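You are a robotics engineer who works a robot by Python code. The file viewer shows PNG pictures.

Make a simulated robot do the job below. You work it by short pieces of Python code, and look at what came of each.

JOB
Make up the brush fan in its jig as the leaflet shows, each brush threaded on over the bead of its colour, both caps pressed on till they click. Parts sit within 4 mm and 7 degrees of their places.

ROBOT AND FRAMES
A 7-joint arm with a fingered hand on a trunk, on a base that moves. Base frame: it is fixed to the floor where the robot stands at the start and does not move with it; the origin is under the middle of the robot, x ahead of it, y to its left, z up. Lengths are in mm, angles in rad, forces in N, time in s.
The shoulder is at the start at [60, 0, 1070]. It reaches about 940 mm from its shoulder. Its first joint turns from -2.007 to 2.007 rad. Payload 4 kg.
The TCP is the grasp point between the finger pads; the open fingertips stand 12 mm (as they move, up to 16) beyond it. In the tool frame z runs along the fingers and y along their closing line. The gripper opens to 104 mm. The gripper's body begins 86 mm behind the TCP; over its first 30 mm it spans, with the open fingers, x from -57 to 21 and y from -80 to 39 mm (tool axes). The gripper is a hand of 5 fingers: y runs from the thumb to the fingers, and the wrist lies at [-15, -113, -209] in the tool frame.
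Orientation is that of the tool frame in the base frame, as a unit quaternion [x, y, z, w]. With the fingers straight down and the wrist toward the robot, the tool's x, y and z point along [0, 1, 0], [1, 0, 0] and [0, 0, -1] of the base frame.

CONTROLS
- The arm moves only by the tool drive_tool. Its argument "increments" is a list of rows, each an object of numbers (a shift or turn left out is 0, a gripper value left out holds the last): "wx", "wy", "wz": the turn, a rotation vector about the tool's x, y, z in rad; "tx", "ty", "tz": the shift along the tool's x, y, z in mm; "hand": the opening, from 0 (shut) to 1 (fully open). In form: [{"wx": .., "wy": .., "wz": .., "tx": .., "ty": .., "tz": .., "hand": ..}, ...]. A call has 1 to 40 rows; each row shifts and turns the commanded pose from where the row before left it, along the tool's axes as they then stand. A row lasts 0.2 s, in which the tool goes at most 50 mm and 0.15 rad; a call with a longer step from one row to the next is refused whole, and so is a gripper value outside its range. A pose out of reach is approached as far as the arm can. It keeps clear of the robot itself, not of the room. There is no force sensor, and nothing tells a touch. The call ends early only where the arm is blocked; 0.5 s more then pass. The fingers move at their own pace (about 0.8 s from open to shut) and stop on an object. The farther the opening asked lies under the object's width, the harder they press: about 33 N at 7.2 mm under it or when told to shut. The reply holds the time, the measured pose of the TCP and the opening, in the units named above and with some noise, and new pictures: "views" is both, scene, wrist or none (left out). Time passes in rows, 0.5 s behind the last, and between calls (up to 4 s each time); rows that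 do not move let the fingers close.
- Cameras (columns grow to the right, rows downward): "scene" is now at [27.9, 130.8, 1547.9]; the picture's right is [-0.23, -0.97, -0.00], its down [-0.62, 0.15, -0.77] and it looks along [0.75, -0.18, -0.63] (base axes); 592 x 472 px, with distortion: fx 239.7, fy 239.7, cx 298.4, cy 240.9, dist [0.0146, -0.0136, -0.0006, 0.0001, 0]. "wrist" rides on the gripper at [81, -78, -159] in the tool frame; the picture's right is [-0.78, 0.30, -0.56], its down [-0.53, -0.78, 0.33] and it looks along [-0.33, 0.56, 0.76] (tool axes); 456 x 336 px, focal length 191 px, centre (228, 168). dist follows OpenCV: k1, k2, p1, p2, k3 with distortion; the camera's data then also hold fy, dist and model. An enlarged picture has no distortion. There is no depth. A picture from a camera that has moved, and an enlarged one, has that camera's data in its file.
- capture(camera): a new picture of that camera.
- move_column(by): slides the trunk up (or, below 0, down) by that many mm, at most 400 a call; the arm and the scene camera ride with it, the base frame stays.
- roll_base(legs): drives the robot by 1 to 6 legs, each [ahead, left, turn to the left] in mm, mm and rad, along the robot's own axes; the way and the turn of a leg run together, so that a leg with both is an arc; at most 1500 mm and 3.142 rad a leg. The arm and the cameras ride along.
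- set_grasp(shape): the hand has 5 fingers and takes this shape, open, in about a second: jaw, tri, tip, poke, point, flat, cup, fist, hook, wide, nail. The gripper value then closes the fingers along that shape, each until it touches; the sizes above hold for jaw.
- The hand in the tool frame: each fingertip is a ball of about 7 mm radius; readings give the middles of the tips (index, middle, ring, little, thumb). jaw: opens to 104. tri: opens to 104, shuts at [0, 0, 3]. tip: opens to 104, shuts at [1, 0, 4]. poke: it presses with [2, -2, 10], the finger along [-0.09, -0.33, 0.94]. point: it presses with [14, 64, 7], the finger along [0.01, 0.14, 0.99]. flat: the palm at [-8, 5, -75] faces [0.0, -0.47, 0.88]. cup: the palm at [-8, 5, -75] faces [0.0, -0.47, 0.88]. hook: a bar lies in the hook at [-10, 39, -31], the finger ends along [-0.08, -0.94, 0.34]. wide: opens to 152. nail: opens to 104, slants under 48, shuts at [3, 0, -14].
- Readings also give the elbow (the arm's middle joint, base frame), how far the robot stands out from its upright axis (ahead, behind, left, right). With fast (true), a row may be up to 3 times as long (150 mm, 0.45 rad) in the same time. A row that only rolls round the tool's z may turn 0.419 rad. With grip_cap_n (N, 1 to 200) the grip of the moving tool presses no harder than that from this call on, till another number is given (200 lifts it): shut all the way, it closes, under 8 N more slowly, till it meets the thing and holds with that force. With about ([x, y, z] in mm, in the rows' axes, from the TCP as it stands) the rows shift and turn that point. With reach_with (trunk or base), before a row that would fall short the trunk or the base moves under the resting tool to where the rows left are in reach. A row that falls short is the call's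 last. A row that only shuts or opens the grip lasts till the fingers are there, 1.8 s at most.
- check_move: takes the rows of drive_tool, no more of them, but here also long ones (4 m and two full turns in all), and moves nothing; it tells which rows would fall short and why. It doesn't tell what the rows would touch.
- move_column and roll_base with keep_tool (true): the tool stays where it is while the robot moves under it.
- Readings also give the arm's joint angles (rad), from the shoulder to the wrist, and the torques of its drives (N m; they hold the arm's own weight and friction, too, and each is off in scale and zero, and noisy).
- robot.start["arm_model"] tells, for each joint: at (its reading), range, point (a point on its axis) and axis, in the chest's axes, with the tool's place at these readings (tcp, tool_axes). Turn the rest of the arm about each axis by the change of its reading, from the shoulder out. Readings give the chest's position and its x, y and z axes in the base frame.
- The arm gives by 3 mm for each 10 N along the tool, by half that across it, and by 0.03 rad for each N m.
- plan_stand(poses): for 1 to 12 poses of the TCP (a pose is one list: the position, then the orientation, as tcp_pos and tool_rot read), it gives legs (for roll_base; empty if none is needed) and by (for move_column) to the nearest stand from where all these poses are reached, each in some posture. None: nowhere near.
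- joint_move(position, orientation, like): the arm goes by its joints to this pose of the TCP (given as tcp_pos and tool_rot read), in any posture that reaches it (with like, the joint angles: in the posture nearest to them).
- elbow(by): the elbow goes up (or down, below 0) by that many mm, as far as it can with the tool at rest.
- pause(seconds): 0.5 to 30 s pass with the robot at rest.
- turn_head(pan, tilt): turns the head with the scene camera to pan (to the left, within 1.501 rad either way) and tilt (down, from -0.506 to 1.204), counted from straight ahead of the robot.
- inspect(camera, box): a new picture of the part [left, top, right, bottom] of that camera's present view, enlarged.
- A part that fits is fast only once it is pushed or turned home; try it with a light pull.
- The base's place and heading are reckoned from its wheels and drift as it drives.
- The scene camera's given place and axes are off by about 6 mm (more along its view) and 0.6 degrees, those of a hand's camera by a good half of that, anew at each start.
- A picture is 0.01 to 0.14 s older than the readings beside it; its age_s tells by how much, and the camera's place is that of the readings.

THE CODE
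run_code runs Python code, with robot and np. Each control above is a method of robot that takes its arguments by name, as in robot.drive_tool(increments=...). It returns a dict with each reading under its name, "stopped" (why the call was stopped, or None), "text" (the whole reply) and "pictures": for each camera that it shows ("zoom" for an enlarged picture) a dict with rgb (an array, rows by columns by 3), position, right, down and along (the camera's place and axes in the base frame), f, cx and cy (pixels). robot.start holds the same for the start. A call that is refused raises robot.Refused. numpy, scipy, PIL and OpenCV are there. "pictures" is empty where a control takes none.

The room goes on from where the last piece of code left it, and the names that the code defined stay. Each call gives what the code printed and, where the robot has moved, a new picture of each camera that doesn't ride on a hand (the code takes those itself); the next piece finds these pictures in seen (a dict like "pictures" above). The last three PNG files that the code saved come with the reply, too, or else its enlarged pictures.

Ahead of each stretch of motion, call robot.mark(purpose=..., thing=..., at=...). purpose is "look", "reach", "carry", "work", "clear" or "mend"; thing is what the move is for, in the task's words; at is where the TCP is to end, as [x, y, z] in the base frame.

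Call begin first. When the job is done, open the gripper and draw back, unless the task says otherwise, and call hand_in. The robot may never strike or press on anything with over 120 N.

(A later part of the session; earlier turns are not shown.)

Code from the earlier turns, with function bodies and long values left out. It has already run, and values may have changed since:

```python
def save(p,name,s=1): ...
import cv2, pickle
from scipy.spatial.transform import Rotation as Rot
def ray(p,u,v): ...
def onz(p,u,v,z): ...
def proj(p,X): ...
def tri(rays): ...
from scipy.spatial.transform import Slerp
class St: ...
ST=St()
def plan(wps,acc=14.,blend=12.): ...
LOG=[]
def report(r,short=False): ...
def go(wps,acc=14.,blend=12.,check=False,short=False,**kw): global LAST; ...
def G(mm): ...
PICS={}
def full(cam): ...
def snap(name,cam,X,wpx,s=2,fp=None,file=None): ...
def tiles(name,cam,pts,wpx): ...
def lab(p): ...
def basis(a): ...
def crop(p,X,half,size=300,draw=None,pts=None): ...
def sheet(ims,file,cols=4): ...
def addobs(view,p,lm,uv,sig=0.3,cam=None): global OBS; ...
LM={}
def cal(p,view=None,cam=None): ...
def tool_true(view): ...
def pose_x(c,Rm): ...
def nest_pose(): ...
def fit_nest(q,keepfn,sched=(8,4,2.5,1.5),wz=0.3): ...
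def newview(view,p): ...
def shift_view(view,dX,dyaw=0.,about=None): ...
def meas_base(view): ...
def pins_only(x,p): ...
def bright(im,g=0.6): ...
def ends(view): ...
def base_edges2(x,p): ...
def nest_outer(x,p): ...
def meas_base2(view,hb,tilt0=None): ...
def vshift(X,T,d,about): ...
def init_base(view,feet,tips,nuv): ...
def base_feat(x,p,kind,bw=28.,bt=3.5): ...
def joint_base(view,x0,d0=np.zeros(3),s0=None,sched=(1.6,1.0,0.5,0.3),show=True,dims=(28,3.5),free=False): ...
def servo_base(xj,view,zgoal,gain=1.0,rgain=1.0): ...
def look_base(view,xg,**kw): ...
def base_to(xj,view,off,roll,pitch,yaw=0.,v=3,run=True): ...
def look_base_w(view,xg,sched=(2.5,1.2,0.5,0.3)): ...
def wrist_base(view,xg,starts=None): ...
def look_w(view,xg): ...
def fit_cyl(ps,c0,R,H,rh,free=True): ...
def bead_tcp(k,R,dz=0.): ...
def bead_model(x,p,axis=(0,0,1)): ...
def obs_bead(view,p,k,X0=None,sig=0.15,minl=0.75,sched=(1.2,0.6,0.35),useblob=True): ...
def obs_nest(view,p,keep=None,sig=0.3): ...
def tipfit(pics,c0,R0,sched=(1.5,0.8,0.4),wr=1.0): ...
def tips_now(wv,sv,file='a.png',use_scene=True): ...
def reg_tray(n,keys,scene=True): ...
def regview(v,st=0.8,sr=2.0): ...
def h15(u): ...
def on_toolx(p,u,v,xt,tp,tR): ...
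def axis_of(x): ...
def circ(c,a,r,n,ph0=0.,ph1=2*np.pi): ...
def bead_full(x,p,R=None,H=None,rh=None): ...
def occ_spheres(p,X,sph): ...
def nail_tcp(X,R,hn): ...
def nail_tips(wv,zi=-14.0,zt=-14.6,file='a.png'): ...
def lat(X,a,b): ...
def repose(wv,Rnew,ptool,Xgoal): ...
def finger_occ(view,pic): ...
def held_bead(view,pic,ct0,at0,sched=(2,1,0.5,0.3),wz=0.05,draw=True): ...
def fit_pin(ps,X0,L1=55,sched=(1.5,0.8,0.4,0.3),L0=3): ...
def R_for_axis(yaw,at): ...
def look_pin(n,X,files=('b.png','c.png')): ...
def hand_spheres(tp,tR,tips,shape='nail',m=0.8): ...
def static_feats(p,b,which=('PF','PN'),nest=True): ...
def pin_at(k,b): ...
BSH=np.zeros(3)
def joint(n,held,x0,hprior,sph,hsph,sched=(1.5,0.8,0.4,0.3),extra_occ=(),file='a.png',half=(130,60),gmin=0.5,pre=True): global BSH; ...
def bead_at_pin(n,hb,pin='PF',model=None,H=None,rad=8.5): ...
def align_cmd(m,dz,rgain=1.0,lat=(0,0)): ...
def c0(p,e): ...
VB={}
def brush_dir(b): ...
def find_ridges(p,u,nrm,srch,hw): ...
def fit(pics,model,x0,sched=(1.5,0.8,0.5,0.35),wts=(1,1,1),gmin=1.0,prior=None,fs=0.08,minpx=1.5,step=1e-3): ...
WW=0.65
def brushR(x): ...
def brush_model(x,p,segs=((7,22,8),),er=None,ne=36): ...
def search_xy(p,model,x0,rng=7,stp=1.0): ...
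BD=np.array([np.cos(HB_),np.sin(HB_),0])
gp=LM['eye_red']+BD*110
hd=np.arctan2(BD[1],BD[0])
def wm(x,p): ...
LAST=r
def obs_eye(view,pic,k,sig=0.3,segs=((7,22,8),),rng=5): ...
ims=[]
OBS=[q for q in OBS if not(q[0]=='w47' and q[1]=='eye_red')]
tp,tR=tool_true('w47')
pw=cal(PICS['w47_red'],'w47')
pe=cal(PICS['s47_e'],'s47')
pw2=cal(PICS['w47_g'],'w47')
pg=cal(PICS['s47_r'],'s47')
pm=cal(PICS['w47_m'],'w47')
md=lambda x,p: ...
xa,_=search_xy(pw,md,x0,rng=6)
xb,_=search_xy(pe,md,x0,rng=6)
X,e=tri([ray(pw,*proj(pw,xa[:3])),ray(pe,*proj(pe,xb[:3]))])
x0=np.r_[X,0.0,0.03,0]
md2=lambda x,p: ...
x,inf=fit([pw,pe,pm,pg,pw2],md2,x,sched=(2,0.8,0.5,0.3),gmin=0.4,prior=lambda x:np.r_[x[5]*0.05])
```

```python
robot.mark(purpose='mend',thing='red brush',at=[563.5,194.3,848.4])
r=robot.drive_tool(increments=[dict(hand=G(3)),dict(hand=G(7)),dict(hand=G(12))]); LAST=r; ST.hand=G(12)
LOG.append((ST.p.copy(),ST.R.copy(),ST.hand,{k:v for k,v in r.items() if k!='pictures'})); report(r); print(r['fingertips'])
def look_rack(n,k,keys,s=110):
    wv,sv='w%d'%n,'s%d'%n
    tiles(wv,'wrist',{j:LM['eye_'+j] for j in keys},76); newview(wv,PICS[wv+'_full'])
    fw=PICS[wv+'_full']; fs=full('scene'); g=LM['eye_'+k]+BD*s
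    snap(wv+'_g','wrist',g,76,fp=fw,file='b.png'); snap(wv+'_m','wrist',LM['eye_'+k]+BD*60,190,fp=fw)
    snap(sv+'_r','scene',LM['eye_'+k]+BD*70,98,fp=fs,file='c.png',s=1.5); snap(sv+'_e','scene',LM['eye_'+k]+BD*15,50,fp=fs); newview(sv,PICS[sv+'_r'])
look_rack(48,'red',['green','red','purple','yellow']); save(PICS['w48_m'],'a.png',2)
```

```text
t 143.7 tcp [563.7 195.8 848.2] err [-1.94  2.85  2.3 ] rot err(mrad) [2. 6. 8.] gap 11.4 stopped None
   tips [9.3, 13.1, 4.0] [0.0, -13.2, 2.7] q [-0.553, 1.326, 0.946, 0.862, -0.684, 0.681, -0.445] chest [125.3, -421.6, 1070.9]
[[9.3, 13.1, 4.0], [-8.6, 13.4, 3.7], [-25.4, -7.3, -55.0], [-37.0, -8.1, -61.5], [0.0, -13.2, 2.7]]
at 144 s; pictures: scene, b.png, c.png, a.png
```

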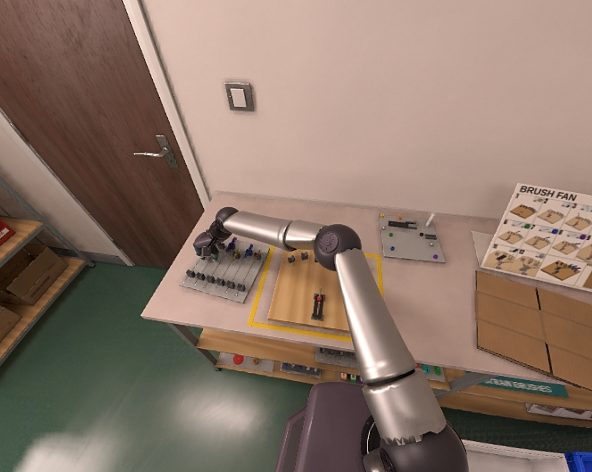

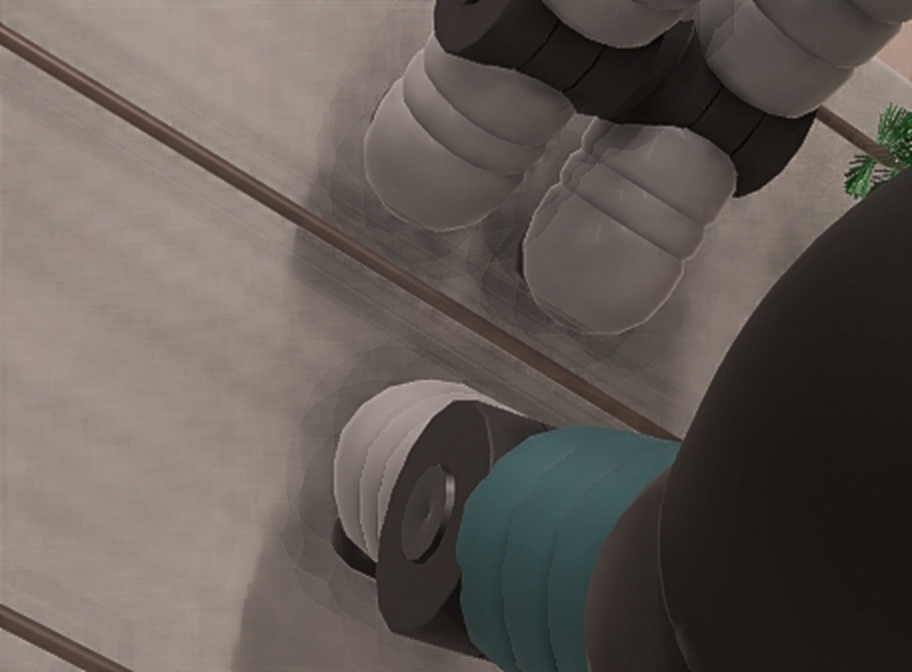

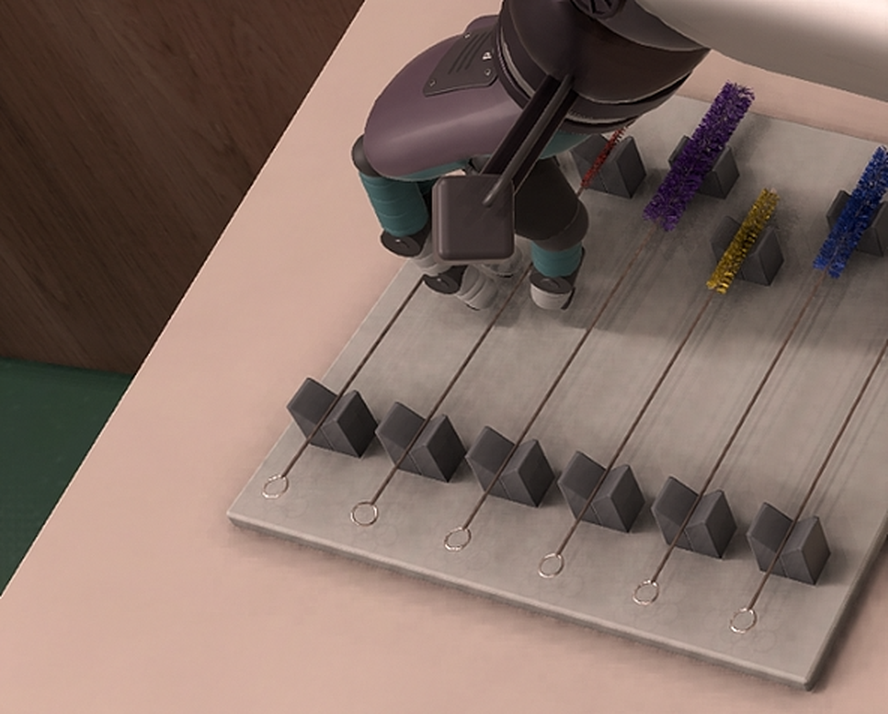

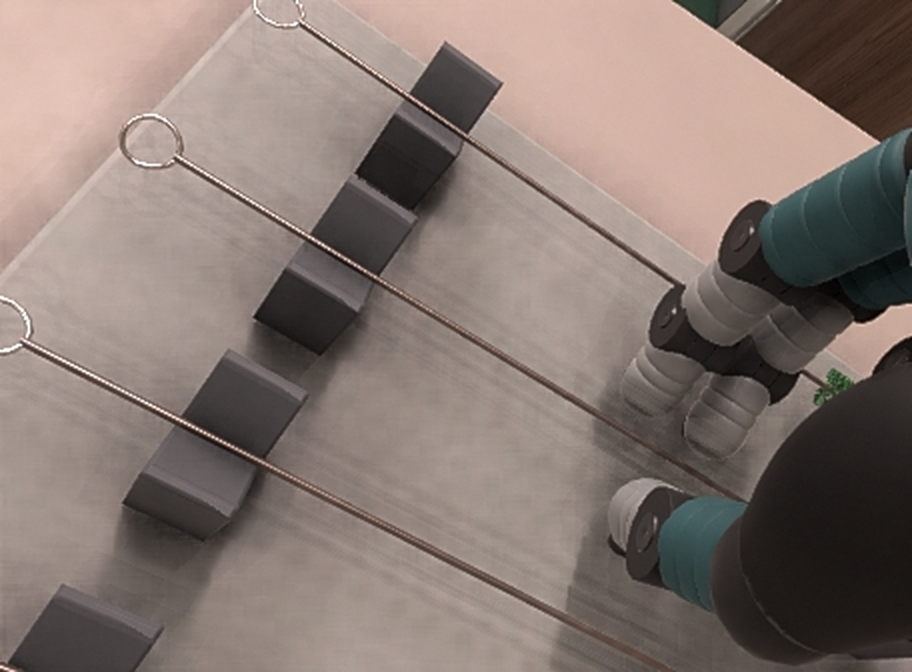

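```python
def reg_rack(n,keys,skeys=None):
    wv,sv='w%d'%n,'s%d'%n
    for k in keys:
        if wv+'_'+k in PICS: obs_eye(wv,PICS[wv+'_'+k],k,sig=0.8)
    regview(wv)
    for k in (skeys or keys): obs_eye(sv,PICS[sv+'_r'],k,rng=4)
    regview(sv); tp,tR=tool_true(wv); print('tool',tp,tp-ST.p); return tp,tR
def fit_brush(n,k,x0=None,smax=92,file='a.png',rng=6):
    wv,sv='w%d'%n,'s%d'%n
    pw=cal(PICS[wv+'_'+k],wv); pe=cal(PICS[sv+'_e'],sv); pw2=cal(PICS[wv+'_g'],wv); pg=cal(PICS[sv+'_r'],sv); pm=cal(PICS[wv+'_m'],wv)
    md=lambda x,p:brush_model(x,p,((6,22,10),)); x0=np.r_[LM['eye_'+k],hd,0,0] if x0 is None else np.array(x0)
    xa,_=search_xy(pw,md,x0,rng=rng); xb,_=search_xy(pe,md,x0,rng=rng)
    X,e=tri([ray(pw,*proj(pw,xa[:3])),ray(pe,*proj(pe,xb[:3]))]); res=[]
    for ro in (-0.5,0,0.5):
        x1=np.r_[X,x0[3:5],x0[5]+ro]; x,inf=fit([pw,pe],md,x1,sched=(1.2,0.8,0.5,0.3),gmin=0.4,prior=lambda x:np.r_[(x[3:5]-x0[3:5])*0.05,x[5]*0.02]); res.append((inf['score'],x))
    print('roll tries',[(round(a,1),round(np.degrees(b[5]),1)) for a,b in res]); x=max(res,key=lambda a:a[0])[1]
    md2=lambda x,p:brush_model(x,p,((6,smax,40),))
    x,inf=fit([pw,pe,pm,pg,pw2],md2,x,sched=(2,0.8,0.5,0.3),gmin=0.4,prior=lambda x:np.r_[x[5]*0.02]); print('eye',x[:3],'head,pitch,roll',np.degrees(x[3:]),inf['per'])
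    if file: sheet([crop(pw,x[:3],70,400,draw=md2(x,pw)[0]),crop(pe,x[:3],45,400,draw=md2(x,pe)[0]),crop(pm,x[:3]+brushR(x)[:,0]*55,220,400,draw=md2(x,pm)[0])],file,3)
    return x
tp,tR=reg_rack(48,['green','purple','yellow'],['green','purple','yellow','blue'])
xb=fit_brush(48,'red')
for s in (0,32,101,110,119): P=xb[:3]+brushR(xb)[:,0]*s; print(s,P,tR.T@(P-tp))
```

```text
reg w48 [-0.44 -0.69 -1.34 -0.61 -0.59 -2.38] rms 0.87 3
reg s48 [ 0.03  0.08  0.    0.06 -0.05 -0.01] rms 0.56 4
tool [563.63 194.24 848.6 ] [-2.01  1.29  2.7 ]
roll tries [(47.2, np.float64(2.3)), (49.3, np.float64(21.0)), (55.2, np.float64(48.1))]
eye [452.94 197.26 846.98] head,pitch,roll [-0.52 -1.98 46.59] [(34, 76), (44, 76), (52, 76), (50, 76), (13, 76)]
0 [452.94 197.26 846.98] [110.74  -0.06   1.09]
32 [484.92 196.97 845.87] [78.77  0.53  2.35]
101 [553.88 196.35 843.49] [9.83 1.81 5.08]
110 [562.87 196.26 843.18] [0.84 1.98 5.43]
119 [571.87 196.18 842.86] [-8.15  2.15  5.79]
at 144 s; pictures: a.png
```

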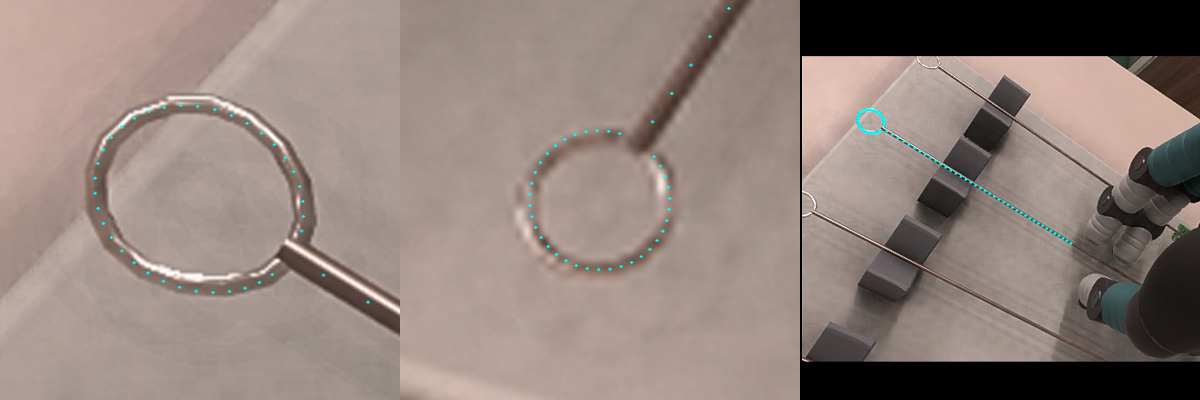

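```python
def torus_model(x,p,er=4.5,tw=0.45,ne=40,segs=((6.5,22,8),),ww=0.65):
    Rm=brushR(x); c=np.array(x[:3]); t=np.linspace(0.35,2*np.pi-0.35,ne)
    C=c+er*(np.outer(np.cos(t),Rm[:,0])+np.outer(np.sin(t),Rm[:,1])); T=np.outer(-np.sin(t),Rm[:,0])+np.outer(np.cos(t),Rm[:,1]); r=np.full(ne,tw)
    for a,b,n in segs: C=np.vstack([C,c+np.outer(np.linspace(a,b,n),Rm[:,0])]); T=np.vstack([T,np.tile(Rm[:,0],(n,1))]); r=np.r_[r,np.full(n,ww)]
    d=C-p['position']; nn=np.cross(T,d); nn/=np.linalg.norm(nn,axis=1)[:,None]
    return np.vstack([C+nn*r[:,None],C-nn*r[:,None]]),np.vstack([T,T])
ims=[]
for nm,v,xi in (('w46_red','w46',np.r_[LM['eye_red'],hd,0,0]),('w48_purple','w48',np.r_[LM['eye_purple'],hd,0,0]),('w48_yellow','w48',np.r_[LM['eye_yellow'],hd,0,0]),('w48_red','w48',np.r_[xb[:2],846.6,hd,0,0.3]),('w48_red','w48',np.r_[xb[:2],846.6,hd,0,0.7])):
    q=cal(PICS[nm],v); md=lambda x,p:torus_model(x[:6],p,er=x[6],tw=x[7],ww=x[8]); x0=np.r_[xi,4.5,0.45,0.65]
    x,inf=fit([q],md,x0,sched=(0.45,0.3,0.25,0.2),gmin=0.4,fs=0.04,prior=lambda x:np.r_[(x[2]-x0[2])*1.0,(x[3:5]-x0[3:5])*[0.5,20],(x[7:]-x0[7:])*1])
    print(nm,x[:3],np.degrees(x[3:6]),x[6:],inf['per'],round(inf['med'],3)); ims.append(crop(q,x[:3],75 if 'yel' not in nm else 95,450,draw=md(x,q)[0]))
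ims.append(crop(cal(PICS['s48_e'],'s48'),xb[:3],40,450))
sheet(ims,'a.png',3)
```

```text
w46_red [453.54 197.61 846.57] [-2.03 -0.02 -3.26] [4.49 0.28 0.58] [(96, 96)] 0.044
w48_purple [452.44 159.62 846.57] [-2.43 -0.02 -0.98] [4.43 0.19 0.57] [(96, 96)] 0.062
w48_yellow [451.35 121.51 846.62] [-1.7  -0.02 -6.95] [4.44 0.22 0.71] [(90, 96)] 0.052
w48_red [452.89 197.53 846.6 ] [-2.47 -0.02 16.99] [4.29 0.34 0.49] [(94, 96)] 0.056
w48_red [452.84 197.5  846.6 ] [-2.37 -0.02 40.27] [4.3  0.4  0.48] [(96, 96)] 0.053
at 144 s; pictures: a.png
```

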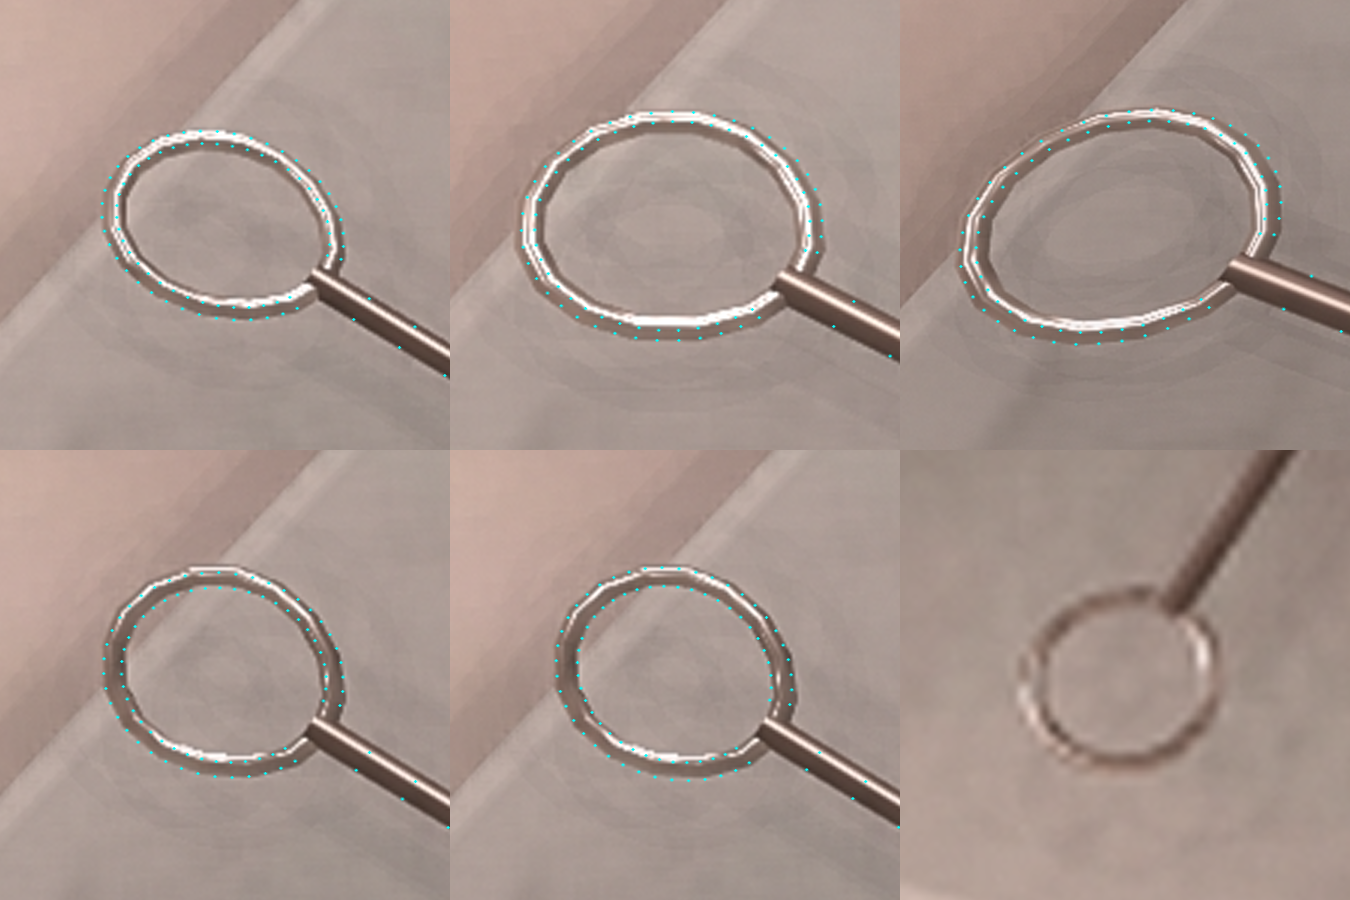

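```python
from scipy.optimize import minimize
def fgmap(p,X,hmm=9.0,sat=5.0):
    """foreground map of thin things around X"""
    u=proj(p,X); sc=np.linalg.norm(proj(p,X+np.array(p['right']))-u); h=int(hmm*sc*1.25)+6
    L=lab(p); H,W=L.shape[:2]; x0,x1,y0,y1=max(int(u[0])-h,0),min(int(u[0])+h,W),max(int(u[1])-h,0),min(int(u[1])+h,H)
    A=L[y0:y1,x0:x1].astype(np.float32); k=int(sc*1.9)*2+3
    from scipy.ndimage import median_filter
    bg=np.stack([median_filter(A[...,c],size=k,mode='nearest') for c in range(3)],-1); dev=np.linalg.norm(A-bg,axis=2)
    yy,xx=np.mgrid[y0:y1,x0:x1]; o=np.array(p['position'])
    d=np.array(p['right'])*((xx-p['cx'])/p['f'])[...,None]+np.array(p['down'])*((yy-p['cy'])/p['f'])[...,None]+np.array(p['along']); d/=np.linalg.norm(d,axis=2)[...,None]
    return dict(fg=1-np.exp(-(dev/sat)**2),d=d,o=o,sc=sc,rgb=p['rgb'][y0:y1,x0:x1],dev=dev)
def ring_sil(F,x,er=4.4,tw=0.42,ww=0.65,blur=None):
    Rm=brushR(x); c=np.array(x[:3]); t=np.linspace(0,2*np.pi,17); V=c+er*1.013*(np.outer(np.cos(t),Rm[:,0])+np.outer(np.sin(t),Rm[:,1]))
    a=(c-F['o']); D=np.linalg.norm(a); a/=D; e1,e2,_=basis(a); pr=lambda v:np.stack([v@e1,v@e2],-1)/(v@a)[...,None]*D
    Q=pr(F['d']); V2=pr(V-F['o']); S=[(V2[i],V2[i+1],tw) for i in range(16)]+[(V2[0],pr(c+Rm[:,0]*25-F['o']),ww)]
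    dist=np.full(Q.shape[:2],9.)
    for A,B,r in S:
        e=B-A; tt=np.clip(((Q-A)@e)/(e@e),0,1); dist=np.minimum(dist,np.linalg.norm(Q-A-tt[...,None]*e,axis=2)-r)
    b=blur or max(0.08,0.6/F['sc']); return 1/(1+np.exp(np.clip(dist/b,-30,30)))
def ncc(a,b): a=a-a.mean(); b=b-b.mean(); return (a*b).sum()/np.sqrt((a*a).sum()*(b*b).sum())
def roll_scan(p,x,rolls,er=4.4,free_scale=False,sat=5.0):
    F=fgmap(p,np.array(x[:3]),7.0,sat); a=np.array(x[:3])-F['o']; a/=np.linalg.norm(a); e1,e2,_=basis(a); out=[]; v=np.zeros(3)
    for ro in rolls:
        def f(v):
            xx=np.array(x,float); xx[:3]+=e1*v[0]+e2*v[1]; xx[5]=np.radians(ro); return -ncc(ring_sil(F,xx,er+(v[2]*0.3 if free_scale else 0)),F['fg'])
        s=minimize(f,v,method='Nelder-Mead',options=dict(xatol=0.02,fatol=2e-4,initial_simplex=v+np.vstack([np.zeros(3),np.eye(3)*0.25]))); v=s.x; out.append((ro,-s.fun,er+v[2]*0.3 if free_scale else er))
    return np.array(out),F
import time; t0=time.time()
rolls=np.arange(-15,66,10)
ims=[]
for nm,v,X in (('w46_red','w46',LM['eye_red']),('w48_red','w48',np.r_[452.87,197.5,846.6]),('s48_e','s48',np.r_[452.87,197.5,846.6]),('s48_e','s48',LM['eye_purple'])):
    o,F=roll_scan(cal(PICS[nm],v),np.r_[X,hd,0,0],rolls,free_scale=True); print(nm,o[:,1].round(3),o[:,2].round(2)); ims.append(cv2.resize((np.repeat(F['fg'][...,None],3,2)*255).astype(np.uint8),(300,300)))
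print(rolls,time.time()-t0); sheet(ims,'a.png',4)
```

```text
w46_red [0.77 0.82 0.8  0.77 0.75 0.75 0.76 0.76 0.72] [4.63 4.34 4.12 3.99 3.94 3.96 4.07 4.25 4.52]
w48_red [0.64 0.76 0.81 0.82 0.82 0.82 0.82 0.78 0.69] [4.8  4.56 4.38 4.28 4.23 4.26 4.36 4.52 4.72]
s48_e [0.62 0.74 0.83 0.88 0.9  0.91 0.91 0.89 0.83] [5.11 4.82 4.54 4.35 4.23 4.19 4.21 4.3  4.47]
s48_e [0.87 0.9  0.87 0.83 0.79 0.77 0.76 0.74 0.71] [4.59 4.28 4.04 3.88 3.78 3.78 3.83 3.96 4.21]
[-15  -5   5  15  25  35  45  55  65] 26.394377946853638
at 144 s; pictures: a.png
```

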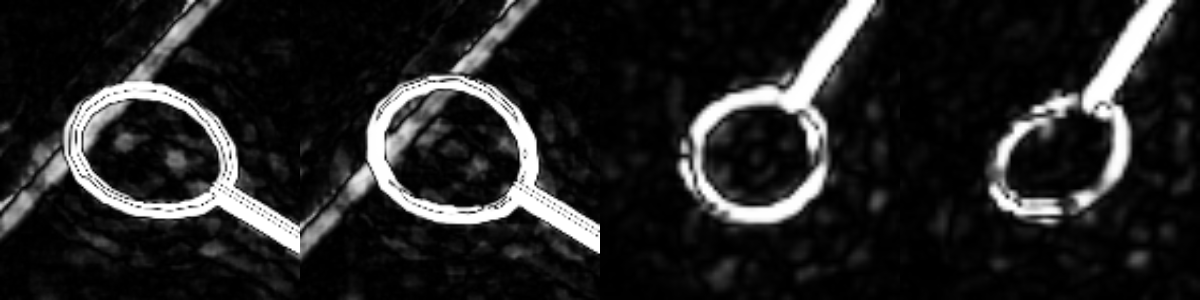

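```python
def rows(inc,**kw):
    global LAST
    r=robot.drive_tool(increments=inc,**kw); LAST=r
    for q in inc:
        ST.p=ST.p+ST.R@np.array([q.get('tx',0),q.get('ty',0),q.get('tz',0)]); ST.R=ST.R@Rot.from_rotvec([q.get('wx',0),q.get('wy',0),q.get('wz',0)]).as_matrix(); ST.hand=q.get('hand',ST.hand)
    LOG.append((ST.p.copy(),ST.R.copy(),ST.hand,{k:v for k,v in r.items() if k!='pictures'})); report(r); print(r['fingertips']); return r
robot.mark(purpose='mend',thing='red brush',at=[563.5,194.3,850.0])
rows([dict(tz=-1.8,hand=G(6)),dict(hand=G(6)),dict(hand=G(0.6))],grip_cap_n=3)
look_rack(49,'red',['green','red','purple','yellow']); save(PICS['w49_m'],'a.png',2)
```

```text
t 145.4 tcp [563.8 195.4 851.2] err [-1.83  2.45  3.5 ] rot err(mrad) [2. 6. 8.] gap 0.9 stopped None
   tips [8.7, 6.0, 3.6] [0.1, -7.0, 1.8] q [-0.553, 1.323, 0.946, 0.862, -0.684, 0.684, -0.445] chest [125.3, -421.6, 1070.9]
[[8.7, 6.0, 3.6], [-9.4, 6.4, 3.2], [-25.0, -6.4, -59.0], [-36.1, -7.7, -64.9], [0.1, -7.0, 1.8]]
at 145 s; pictures: scene, b.png, c.png, a.png
```

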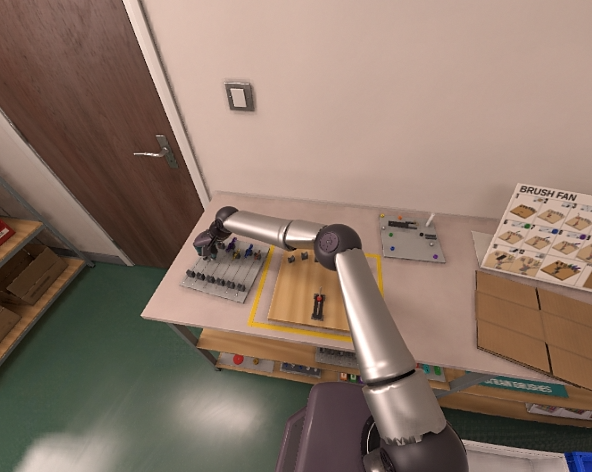

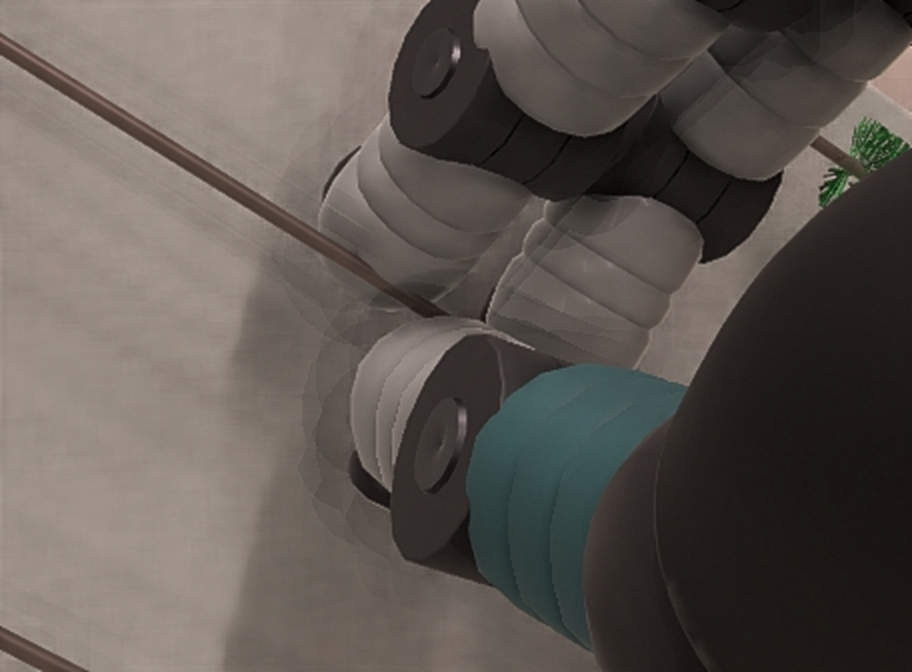

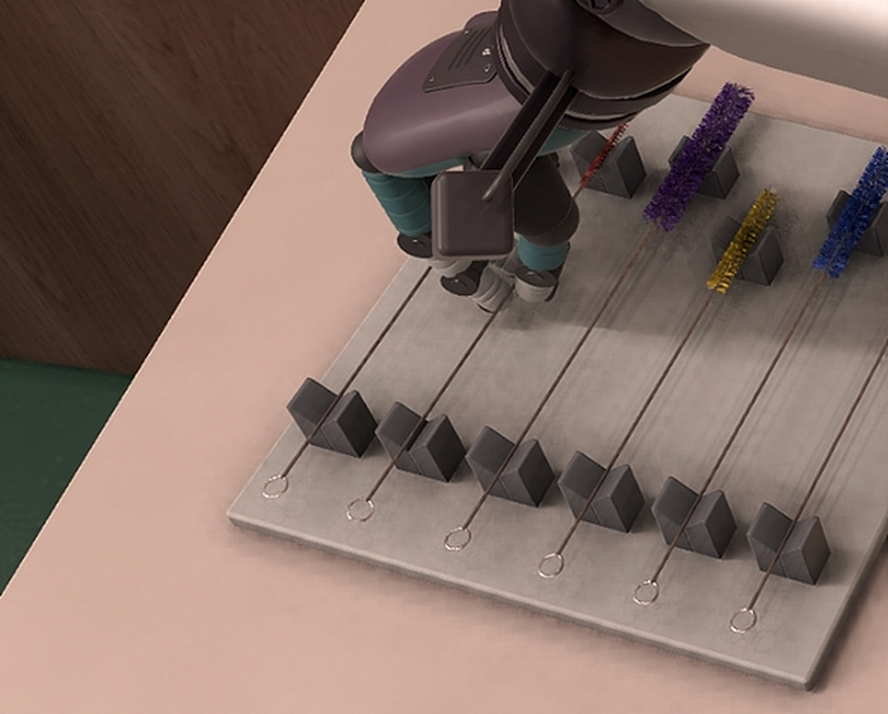

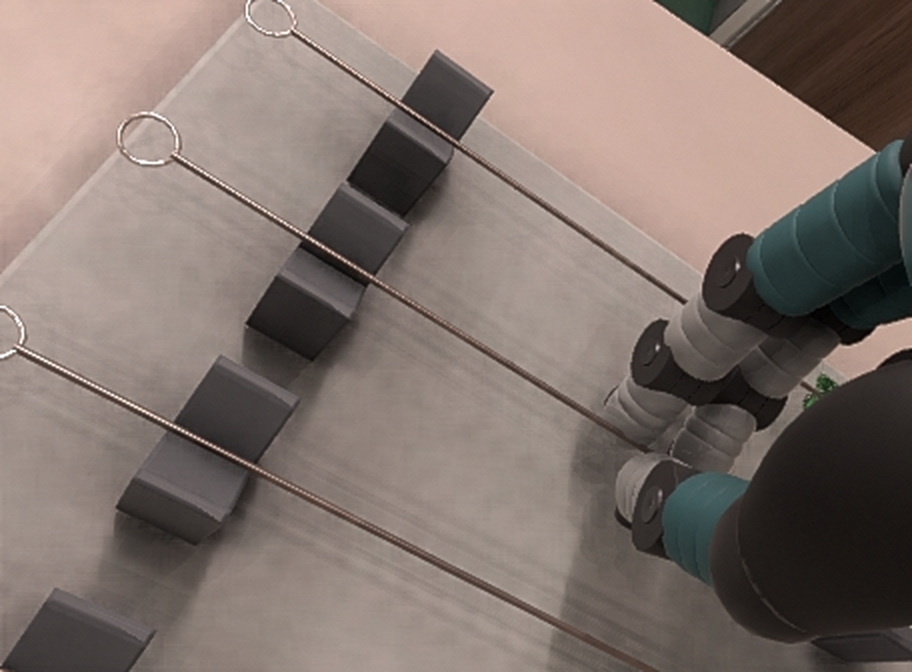

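```python
ER=4.28
tp,tR=reg_rack(49,['green','purple','yellow'],['green','purple','yellow','blue'])
xb=fit_brush(49,'red')
for s in (0,32,101,110,119): P=xb[:3]+brushR(xb)[:,0]*s; print(s,P,tR.T@(P-tp))
rolls=np.arange(-15,56,10)
for nm,v in (('w49_red','w49'),('s49_e','s49')):
    o,F=roll_scan(cal(PICS[nm],v),xb,rolls,er=4.25); print(nm,o[:,1].round(3))
print(rolls)
pw=cal(PICS['w49_g'],'w49'); ft=np.array(LAST['fingertips'])
def wire_in_tool(pw,tp,tR,x0=(0,3,0),xs=(14,42)):
    def wm(x,p):
        s=np.linspace(*xs,16); X=tp+np.stack([s,x[0]+x[2]*s,np.full(16,x[1])],1)@tR.T; return X,np.tile(tR[:,0],(16,1)),np.ones(16),np.full(16,WW)
    x,inf=fit([pw],wm,x0,sched=(3,1.5,0.7,0.4),gmin=0.4,prior=lambda x:(x[1]-x0[1])*1.0); return x,inf
x,inf=wire_in_tool(pw,tp,tR); print('wire y at z=3, slope',x,inf['per'])
ims=[]
for j,ax,R0,th in ((0,[0.9,-0.1,0.45],6.8,0.3),(4,[0.5,0.6,0.6],7.9,0.2)):
    c=tp+tR@ft[j]; pw['_ax']=tR@np.array(ax); pw['_th']=th
    x,inf,md=tipfit([pw],c,R0); o=tR.T@(pw['position']-tp); d=tR.T@(x[:3]-tp)-o; print(j,o+d*(3-o[2])/d[2],x[3],inf['per']); ims.append(bright(crop(pw,c,80,500,draw=md(x,pw)[0])))
sheet(ims,'b.png',2)
```

```text
reg w49 [ 0.36  0.94 -0.24 -0.45 -0.16 -0.56] rms 0.87 3
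reg s49 [-0.    0.05  0.07  0.18 -0.03  0.06] rms 0.52 4
tool [563.88 194.15 849.97] [-1.75  1.2   2.27]
roll tries [(65.0, np.float64(13.9)), (65.4, np.float64(14.0)), (65.1, np.float64(13.9))]
eye [452.89 198.35 848.96] head,pitch,roll [-1.65 -0.95 11.83] [(38, 76), (57, 76), (42, 76), (56, 76), (13, 76)]
0 [452.89 198.35 848.96] [111.06   1.17   0.81]
32 [484.87 197.43 848.42] [79.07  1.12  1.4 ]
101 [553.83 195.44 847.28] [10.08  1.    2.68]
110 [562.83 195.18 847.13] [1.08 0.99 2.84]
119 [571.82 194.92 846.98] [-7.92  0.98  3.01]
w49_red [0.52 0.69 0.8  0.82 0.81 0.81 0.79 0.72]
s49_e [0.59 0.74 0.88 0.91 0.89 0.86 0.84 0.81]
[-15  -5   5  15  25  35  45  55]
wire y at z=3, slope [1.12 3.   0.01] [(15, 16)]
0 [9.08 7.01 3.  ] 6.787732070247049 [(14, 20)]
4 [-0.43 -5.98  3.  ] 7.821001906689612 [(20, 21)]
at 145 s; pictures: a.png, b.png
```

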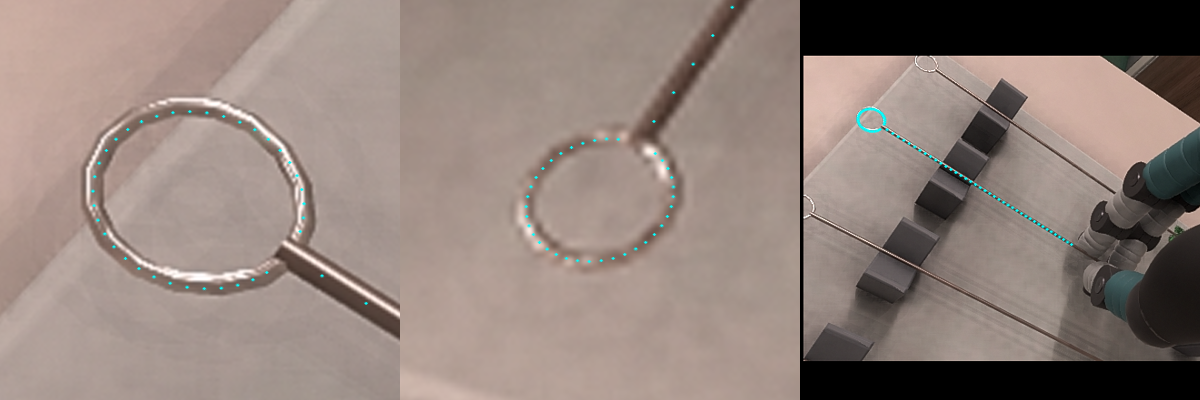

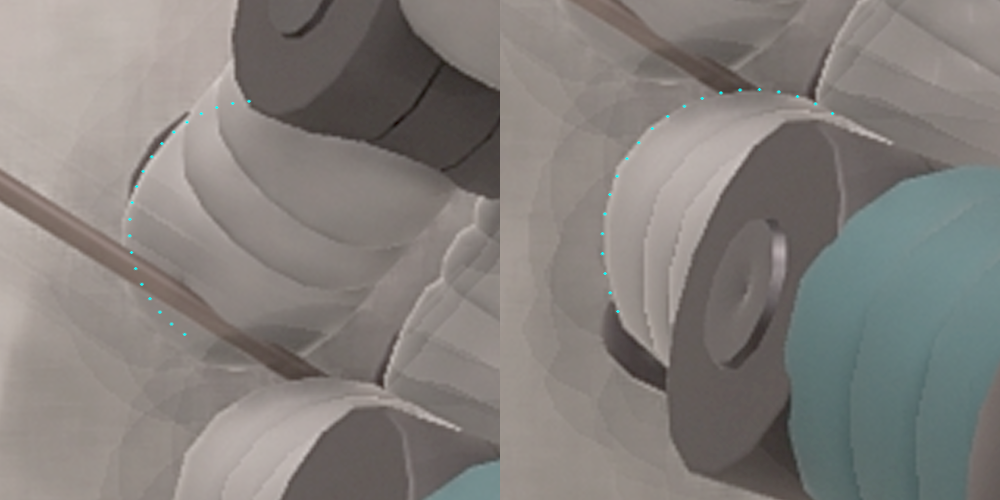

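```python
def brush_in_tool(x,tp,tR):
    return tR.T@(x[:3]-tp),tR.T@brushR(x)
def brush_from_tool(hb,tp,tR):
    c=tp+tR@hb[0]; e=Rot.from_matrix(tR@hb[1]).as_euler('ZYX'); return np.r_[c,e[0],-e[1],e[2]]
hb=brush_in_tool(xb,tp,tR); print(hb)
robot.mark(purpose='carry',thing='red brush',at=[605,-115,935])
go(dict(p=ST.p+[0,0,12],v=6))
LM['eye_held']=xb[:3]+[0,0,12]
def look_held(n,X,keys,s=110,d=None):
    wv,sv='w%d'%n,'s%d'%n; d=BD if d is None else d; LM['eye_held']=np.array(X)
    tiles(wv,'wrist',{j:LM['eye_'+j] for j in list(keys)+['held']},76); newview(wv,PICS[wv+'_full'])
    fw=PICS[wv+'_full']; fs=full('scene')
    snap(wv+'_g','wrist',X+d*s,76,fp=fw,file='b.png'); snap(wv+'_m','wrist',X+d*60,190,fp=fw)
    snap(sv+'_r','scene',X+d*70,98,fp=fs,file='c.png',s=1.5); snap(sv+'_e','scene',X+d*15,50,fp=fs); newview(sv,PICS[sv+'_r'])
look_held(50,xb[:3]+[0,0,12],['green','purple','yellow'])
tp,tR=reg_rack(50,['green','purple','yellow'],['green','purple','yellow','blue'])
xb=fit_brush(50,'held',brush_from_tool(hb,tp,tR)); hb2=brush_in_tool(xb,tp,tR); print(hb2[0],hb2[0]-hb[0])
x,inf=wire_in_tool(cal(PICS['w50_g'],'w50'),tp,tR); print('wire y at z=3, slope',x,inf['per'])
```

```text
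(array([111.06,   1.17,   0.81]), array([[-1.  , -0.01, -0.02],
       [-0.  ,  0.98, -0.2 ],
       [ 0.02, -0.2 , -0.98]]))
t 146.4 tcp [564.1 194.3 863.2] err [-1.53  1.35  3.5 ] rot err(mrad) [2. 6. 8.] gap 0.4 stopped None
   tips [8.7, 6.0, 3.6] [1.2, -7.3, 1.8] q [-0.548, 1.318, 0.976, 0.859, -0.712, 0.709, -0.429] chest [125.3, -421.7, 1071.4]
reg w50 [ 1.88  0.07 -0.11 -0.5  -0.3  -0.29] rms 0.83 3
reg s50 [ 0.06 -0.04  0.1   0.04 -0.14  0.16] rms 0.62 4
tool [563.91 194.87 861.34] [-1.72  1.91  1.63]
roll tries [(60.1, np.float64(19.0)), (60.4, np.float64(19.3)), (60.4, np.float64(19.3))]
eye [452.73 199.66 860.14] head,pitch,roll [-1.63 -1.81 13.69] [(43, 76), (52, 76), (45, 76), (68, 76), (11, 76)]
[111.27   1.81   1.03] [0.2  0.65 0.22]
wire y at z=3, slope [0.74 3.   0.02] [(16, 16)]
at 146 s; pictures: scene, b.png, c.png, a.png
```

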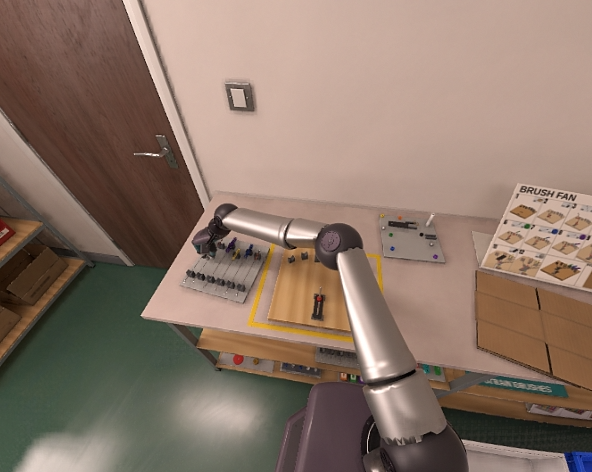

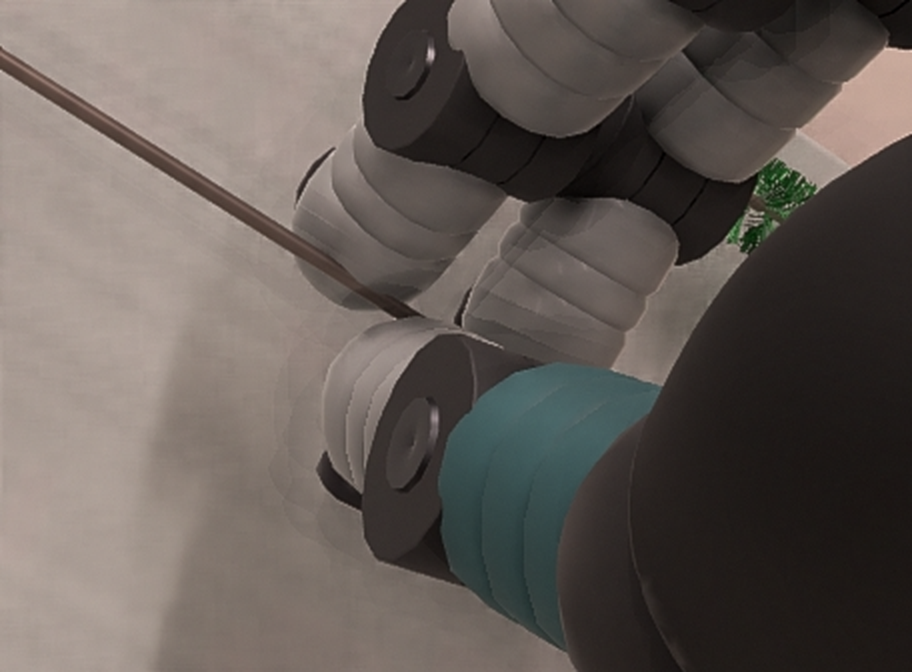

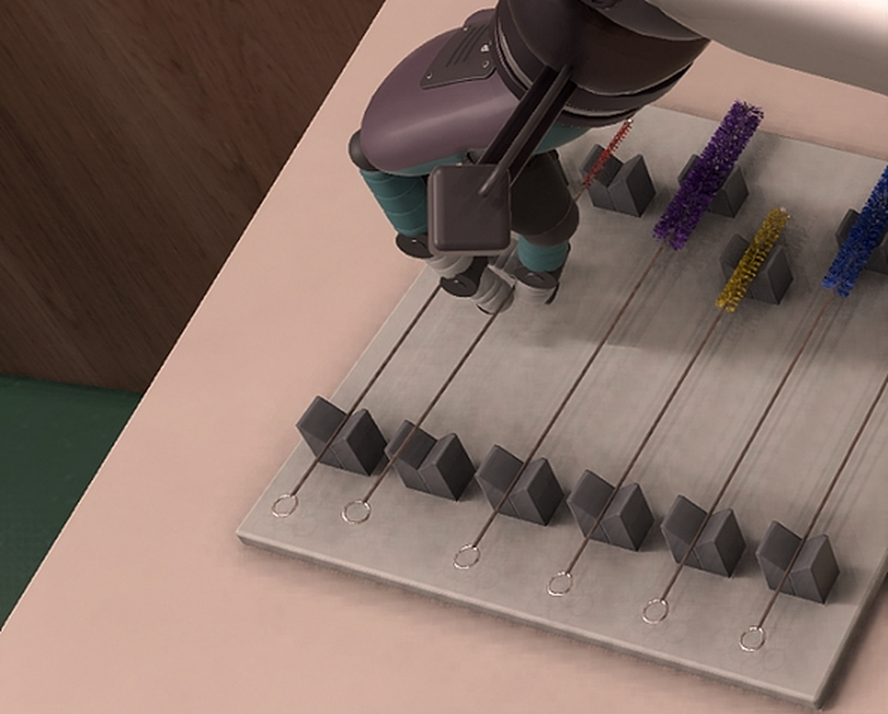

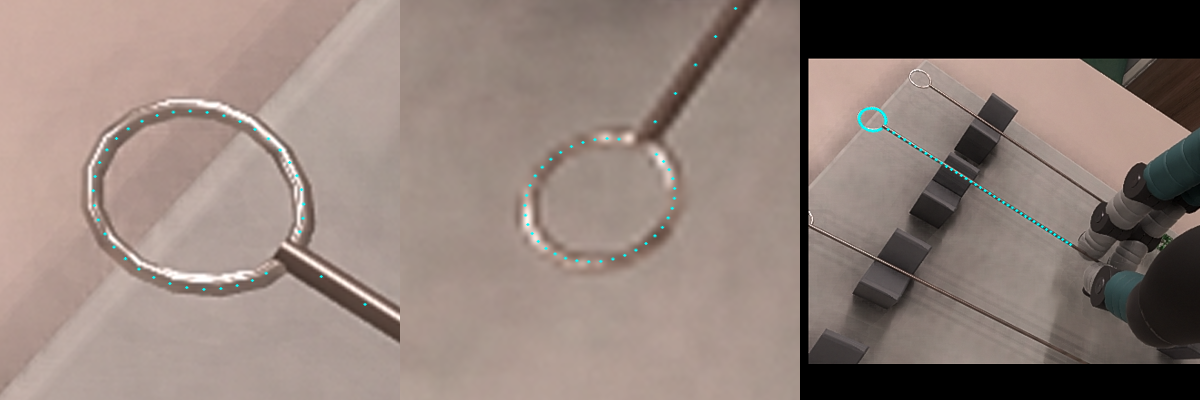

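```python
def mk_hb(eye_t,pinch_t,Rt):
    """brush frame in the tool: x from the eye to the pinch, roll as in Rt"""
    ex=np.array(pinch_t,float)-eye_t; ex/=np.linalg.norm(ex); ez=Rt[:,2]-ex*(ex@Rt[:,2]); ez/=np.linalg.norm(ez); return (np.array(eye_t),np.stack([ex,np.cross(ez,ex),ez],1))
def tool_for_brush(hb,x):
    tR=brushR(x)@hb[1].T; return np.array(x[:3])-tR@hb[0],tR
hbR=mk_hb(hb2[0],[0,1.0,2.4],hb2[1])
nc,ny=nest_pose(); print(nc,ny)
HEAD={k:np.degrees(np.arctan2(VB[k][1]-LM['PF'][1],VB[k][0]-LM['PF'][0])) for k in VB}; print(HEAD)
PFt=pin_at('PF',BSH); print(PFt)
pt,Rt=tool_for_brush(hbR,np.r_[PFt+[0,0,11],np.radians(46.25),0,0]); print(pt,Rt)
OFFJ=np.array([0.3,1.4,1.8])
R0=ST.R.copy()
wps=[dict(p=ST.p+[0,-8,40],v=25),dict(p=[575,90,948],R=Slerp([0,1],Rot.from_matrix([R0,Rt]))(0.3).as_matrix()),dict(p=pt-OFFJ+[0,25,14],R=Rt),dict(p=pt-OFFJ,R=Rt,v=20)]
go(wps,check=True)
```

```text
[ 484.7  -217.33  842.23] 0.10871730964436473
{'red': np.float64(46.37979917325453), 'orange': np.float64(30.37790925037472), 'yellow': np.float64(14.428814860521372), 'green': np.float64(-1.3967585479069207), 'blue': np.float64(-17.603476097364652), 'purple': np.float64(-33.66522280397979)}
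[ 508.64 -213.5   920.83]
[ 585.88 -133.42  934.4 ] [[-0.68 -0.71  0.18]
 [-0.73  0.67 -0.15]
 [-0.01 -0.23 -0.97]]
13 rows
every row is in reach
fingertips at the last pose, as now bent (base frame): [[576.0, -135.0, 929.0], [588.0, -122.0, 930.0], [596.0, -109.0, 995.0], [603.0, -101.0, 1001.0], [590.0, -138.0, 934.0]]
at 146 s; pictures: scene
```

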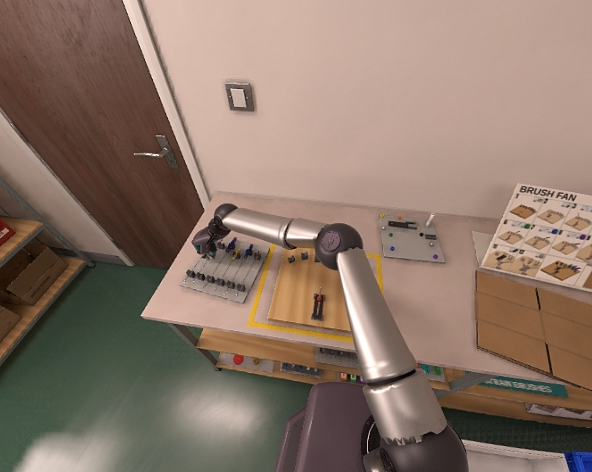

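```python
rws,_=plan(wps+[dict(p=pt-OFFJ-[0,0,80],R=Rt)]); c=robot.check_move(increments=rws); print(c['text'])
if 'every row is in reach' in c['text']:
    go(wps,acc=10)
    print(LAST['joint angles'] if 'joint angles' in LAST else '', [l for l in LAST['text'].split('\n') if 'allow' in l or 'elbow' in l])
    look_pin(51,PFt+[0,0,6])
    save(full('wrist'),'a.png',2)
```

```text
every row is in reach
fingertips at the last pose, as now bent (base frame): [[575.0, -135.0, 849.0], [587.0, -122.0, 850.0], [596.0, -109.0, 914.0], [603.0, -100.0, 920.0], [590.0, -138.0, 854.0]]
t 149.5 tcp [ 586.5 -132.5  934.3] err [0.92 2.32 1.7 ] rot err(mrad) [3. 5. 6.] gap 0.3 stopped None
   tips [8.7, 6.0, 3.6] [1.2, -7.3, 1.8] q [0.185, 1.103, 1.288, 1.415, -0.646, 1.276, -1.367] chest [125.9, -422.9, 1069.3]
[0.185, 1.103, 1.288, 1.415, -0.646, 1.276, -1.367] ['elbow: [489.4, -477.8, 1224.4]', "joints allow a turn about the tool's z of: [1.396, -1.92]"]
at 149 s; pictures: scene, b.png, c.png, a.png
```

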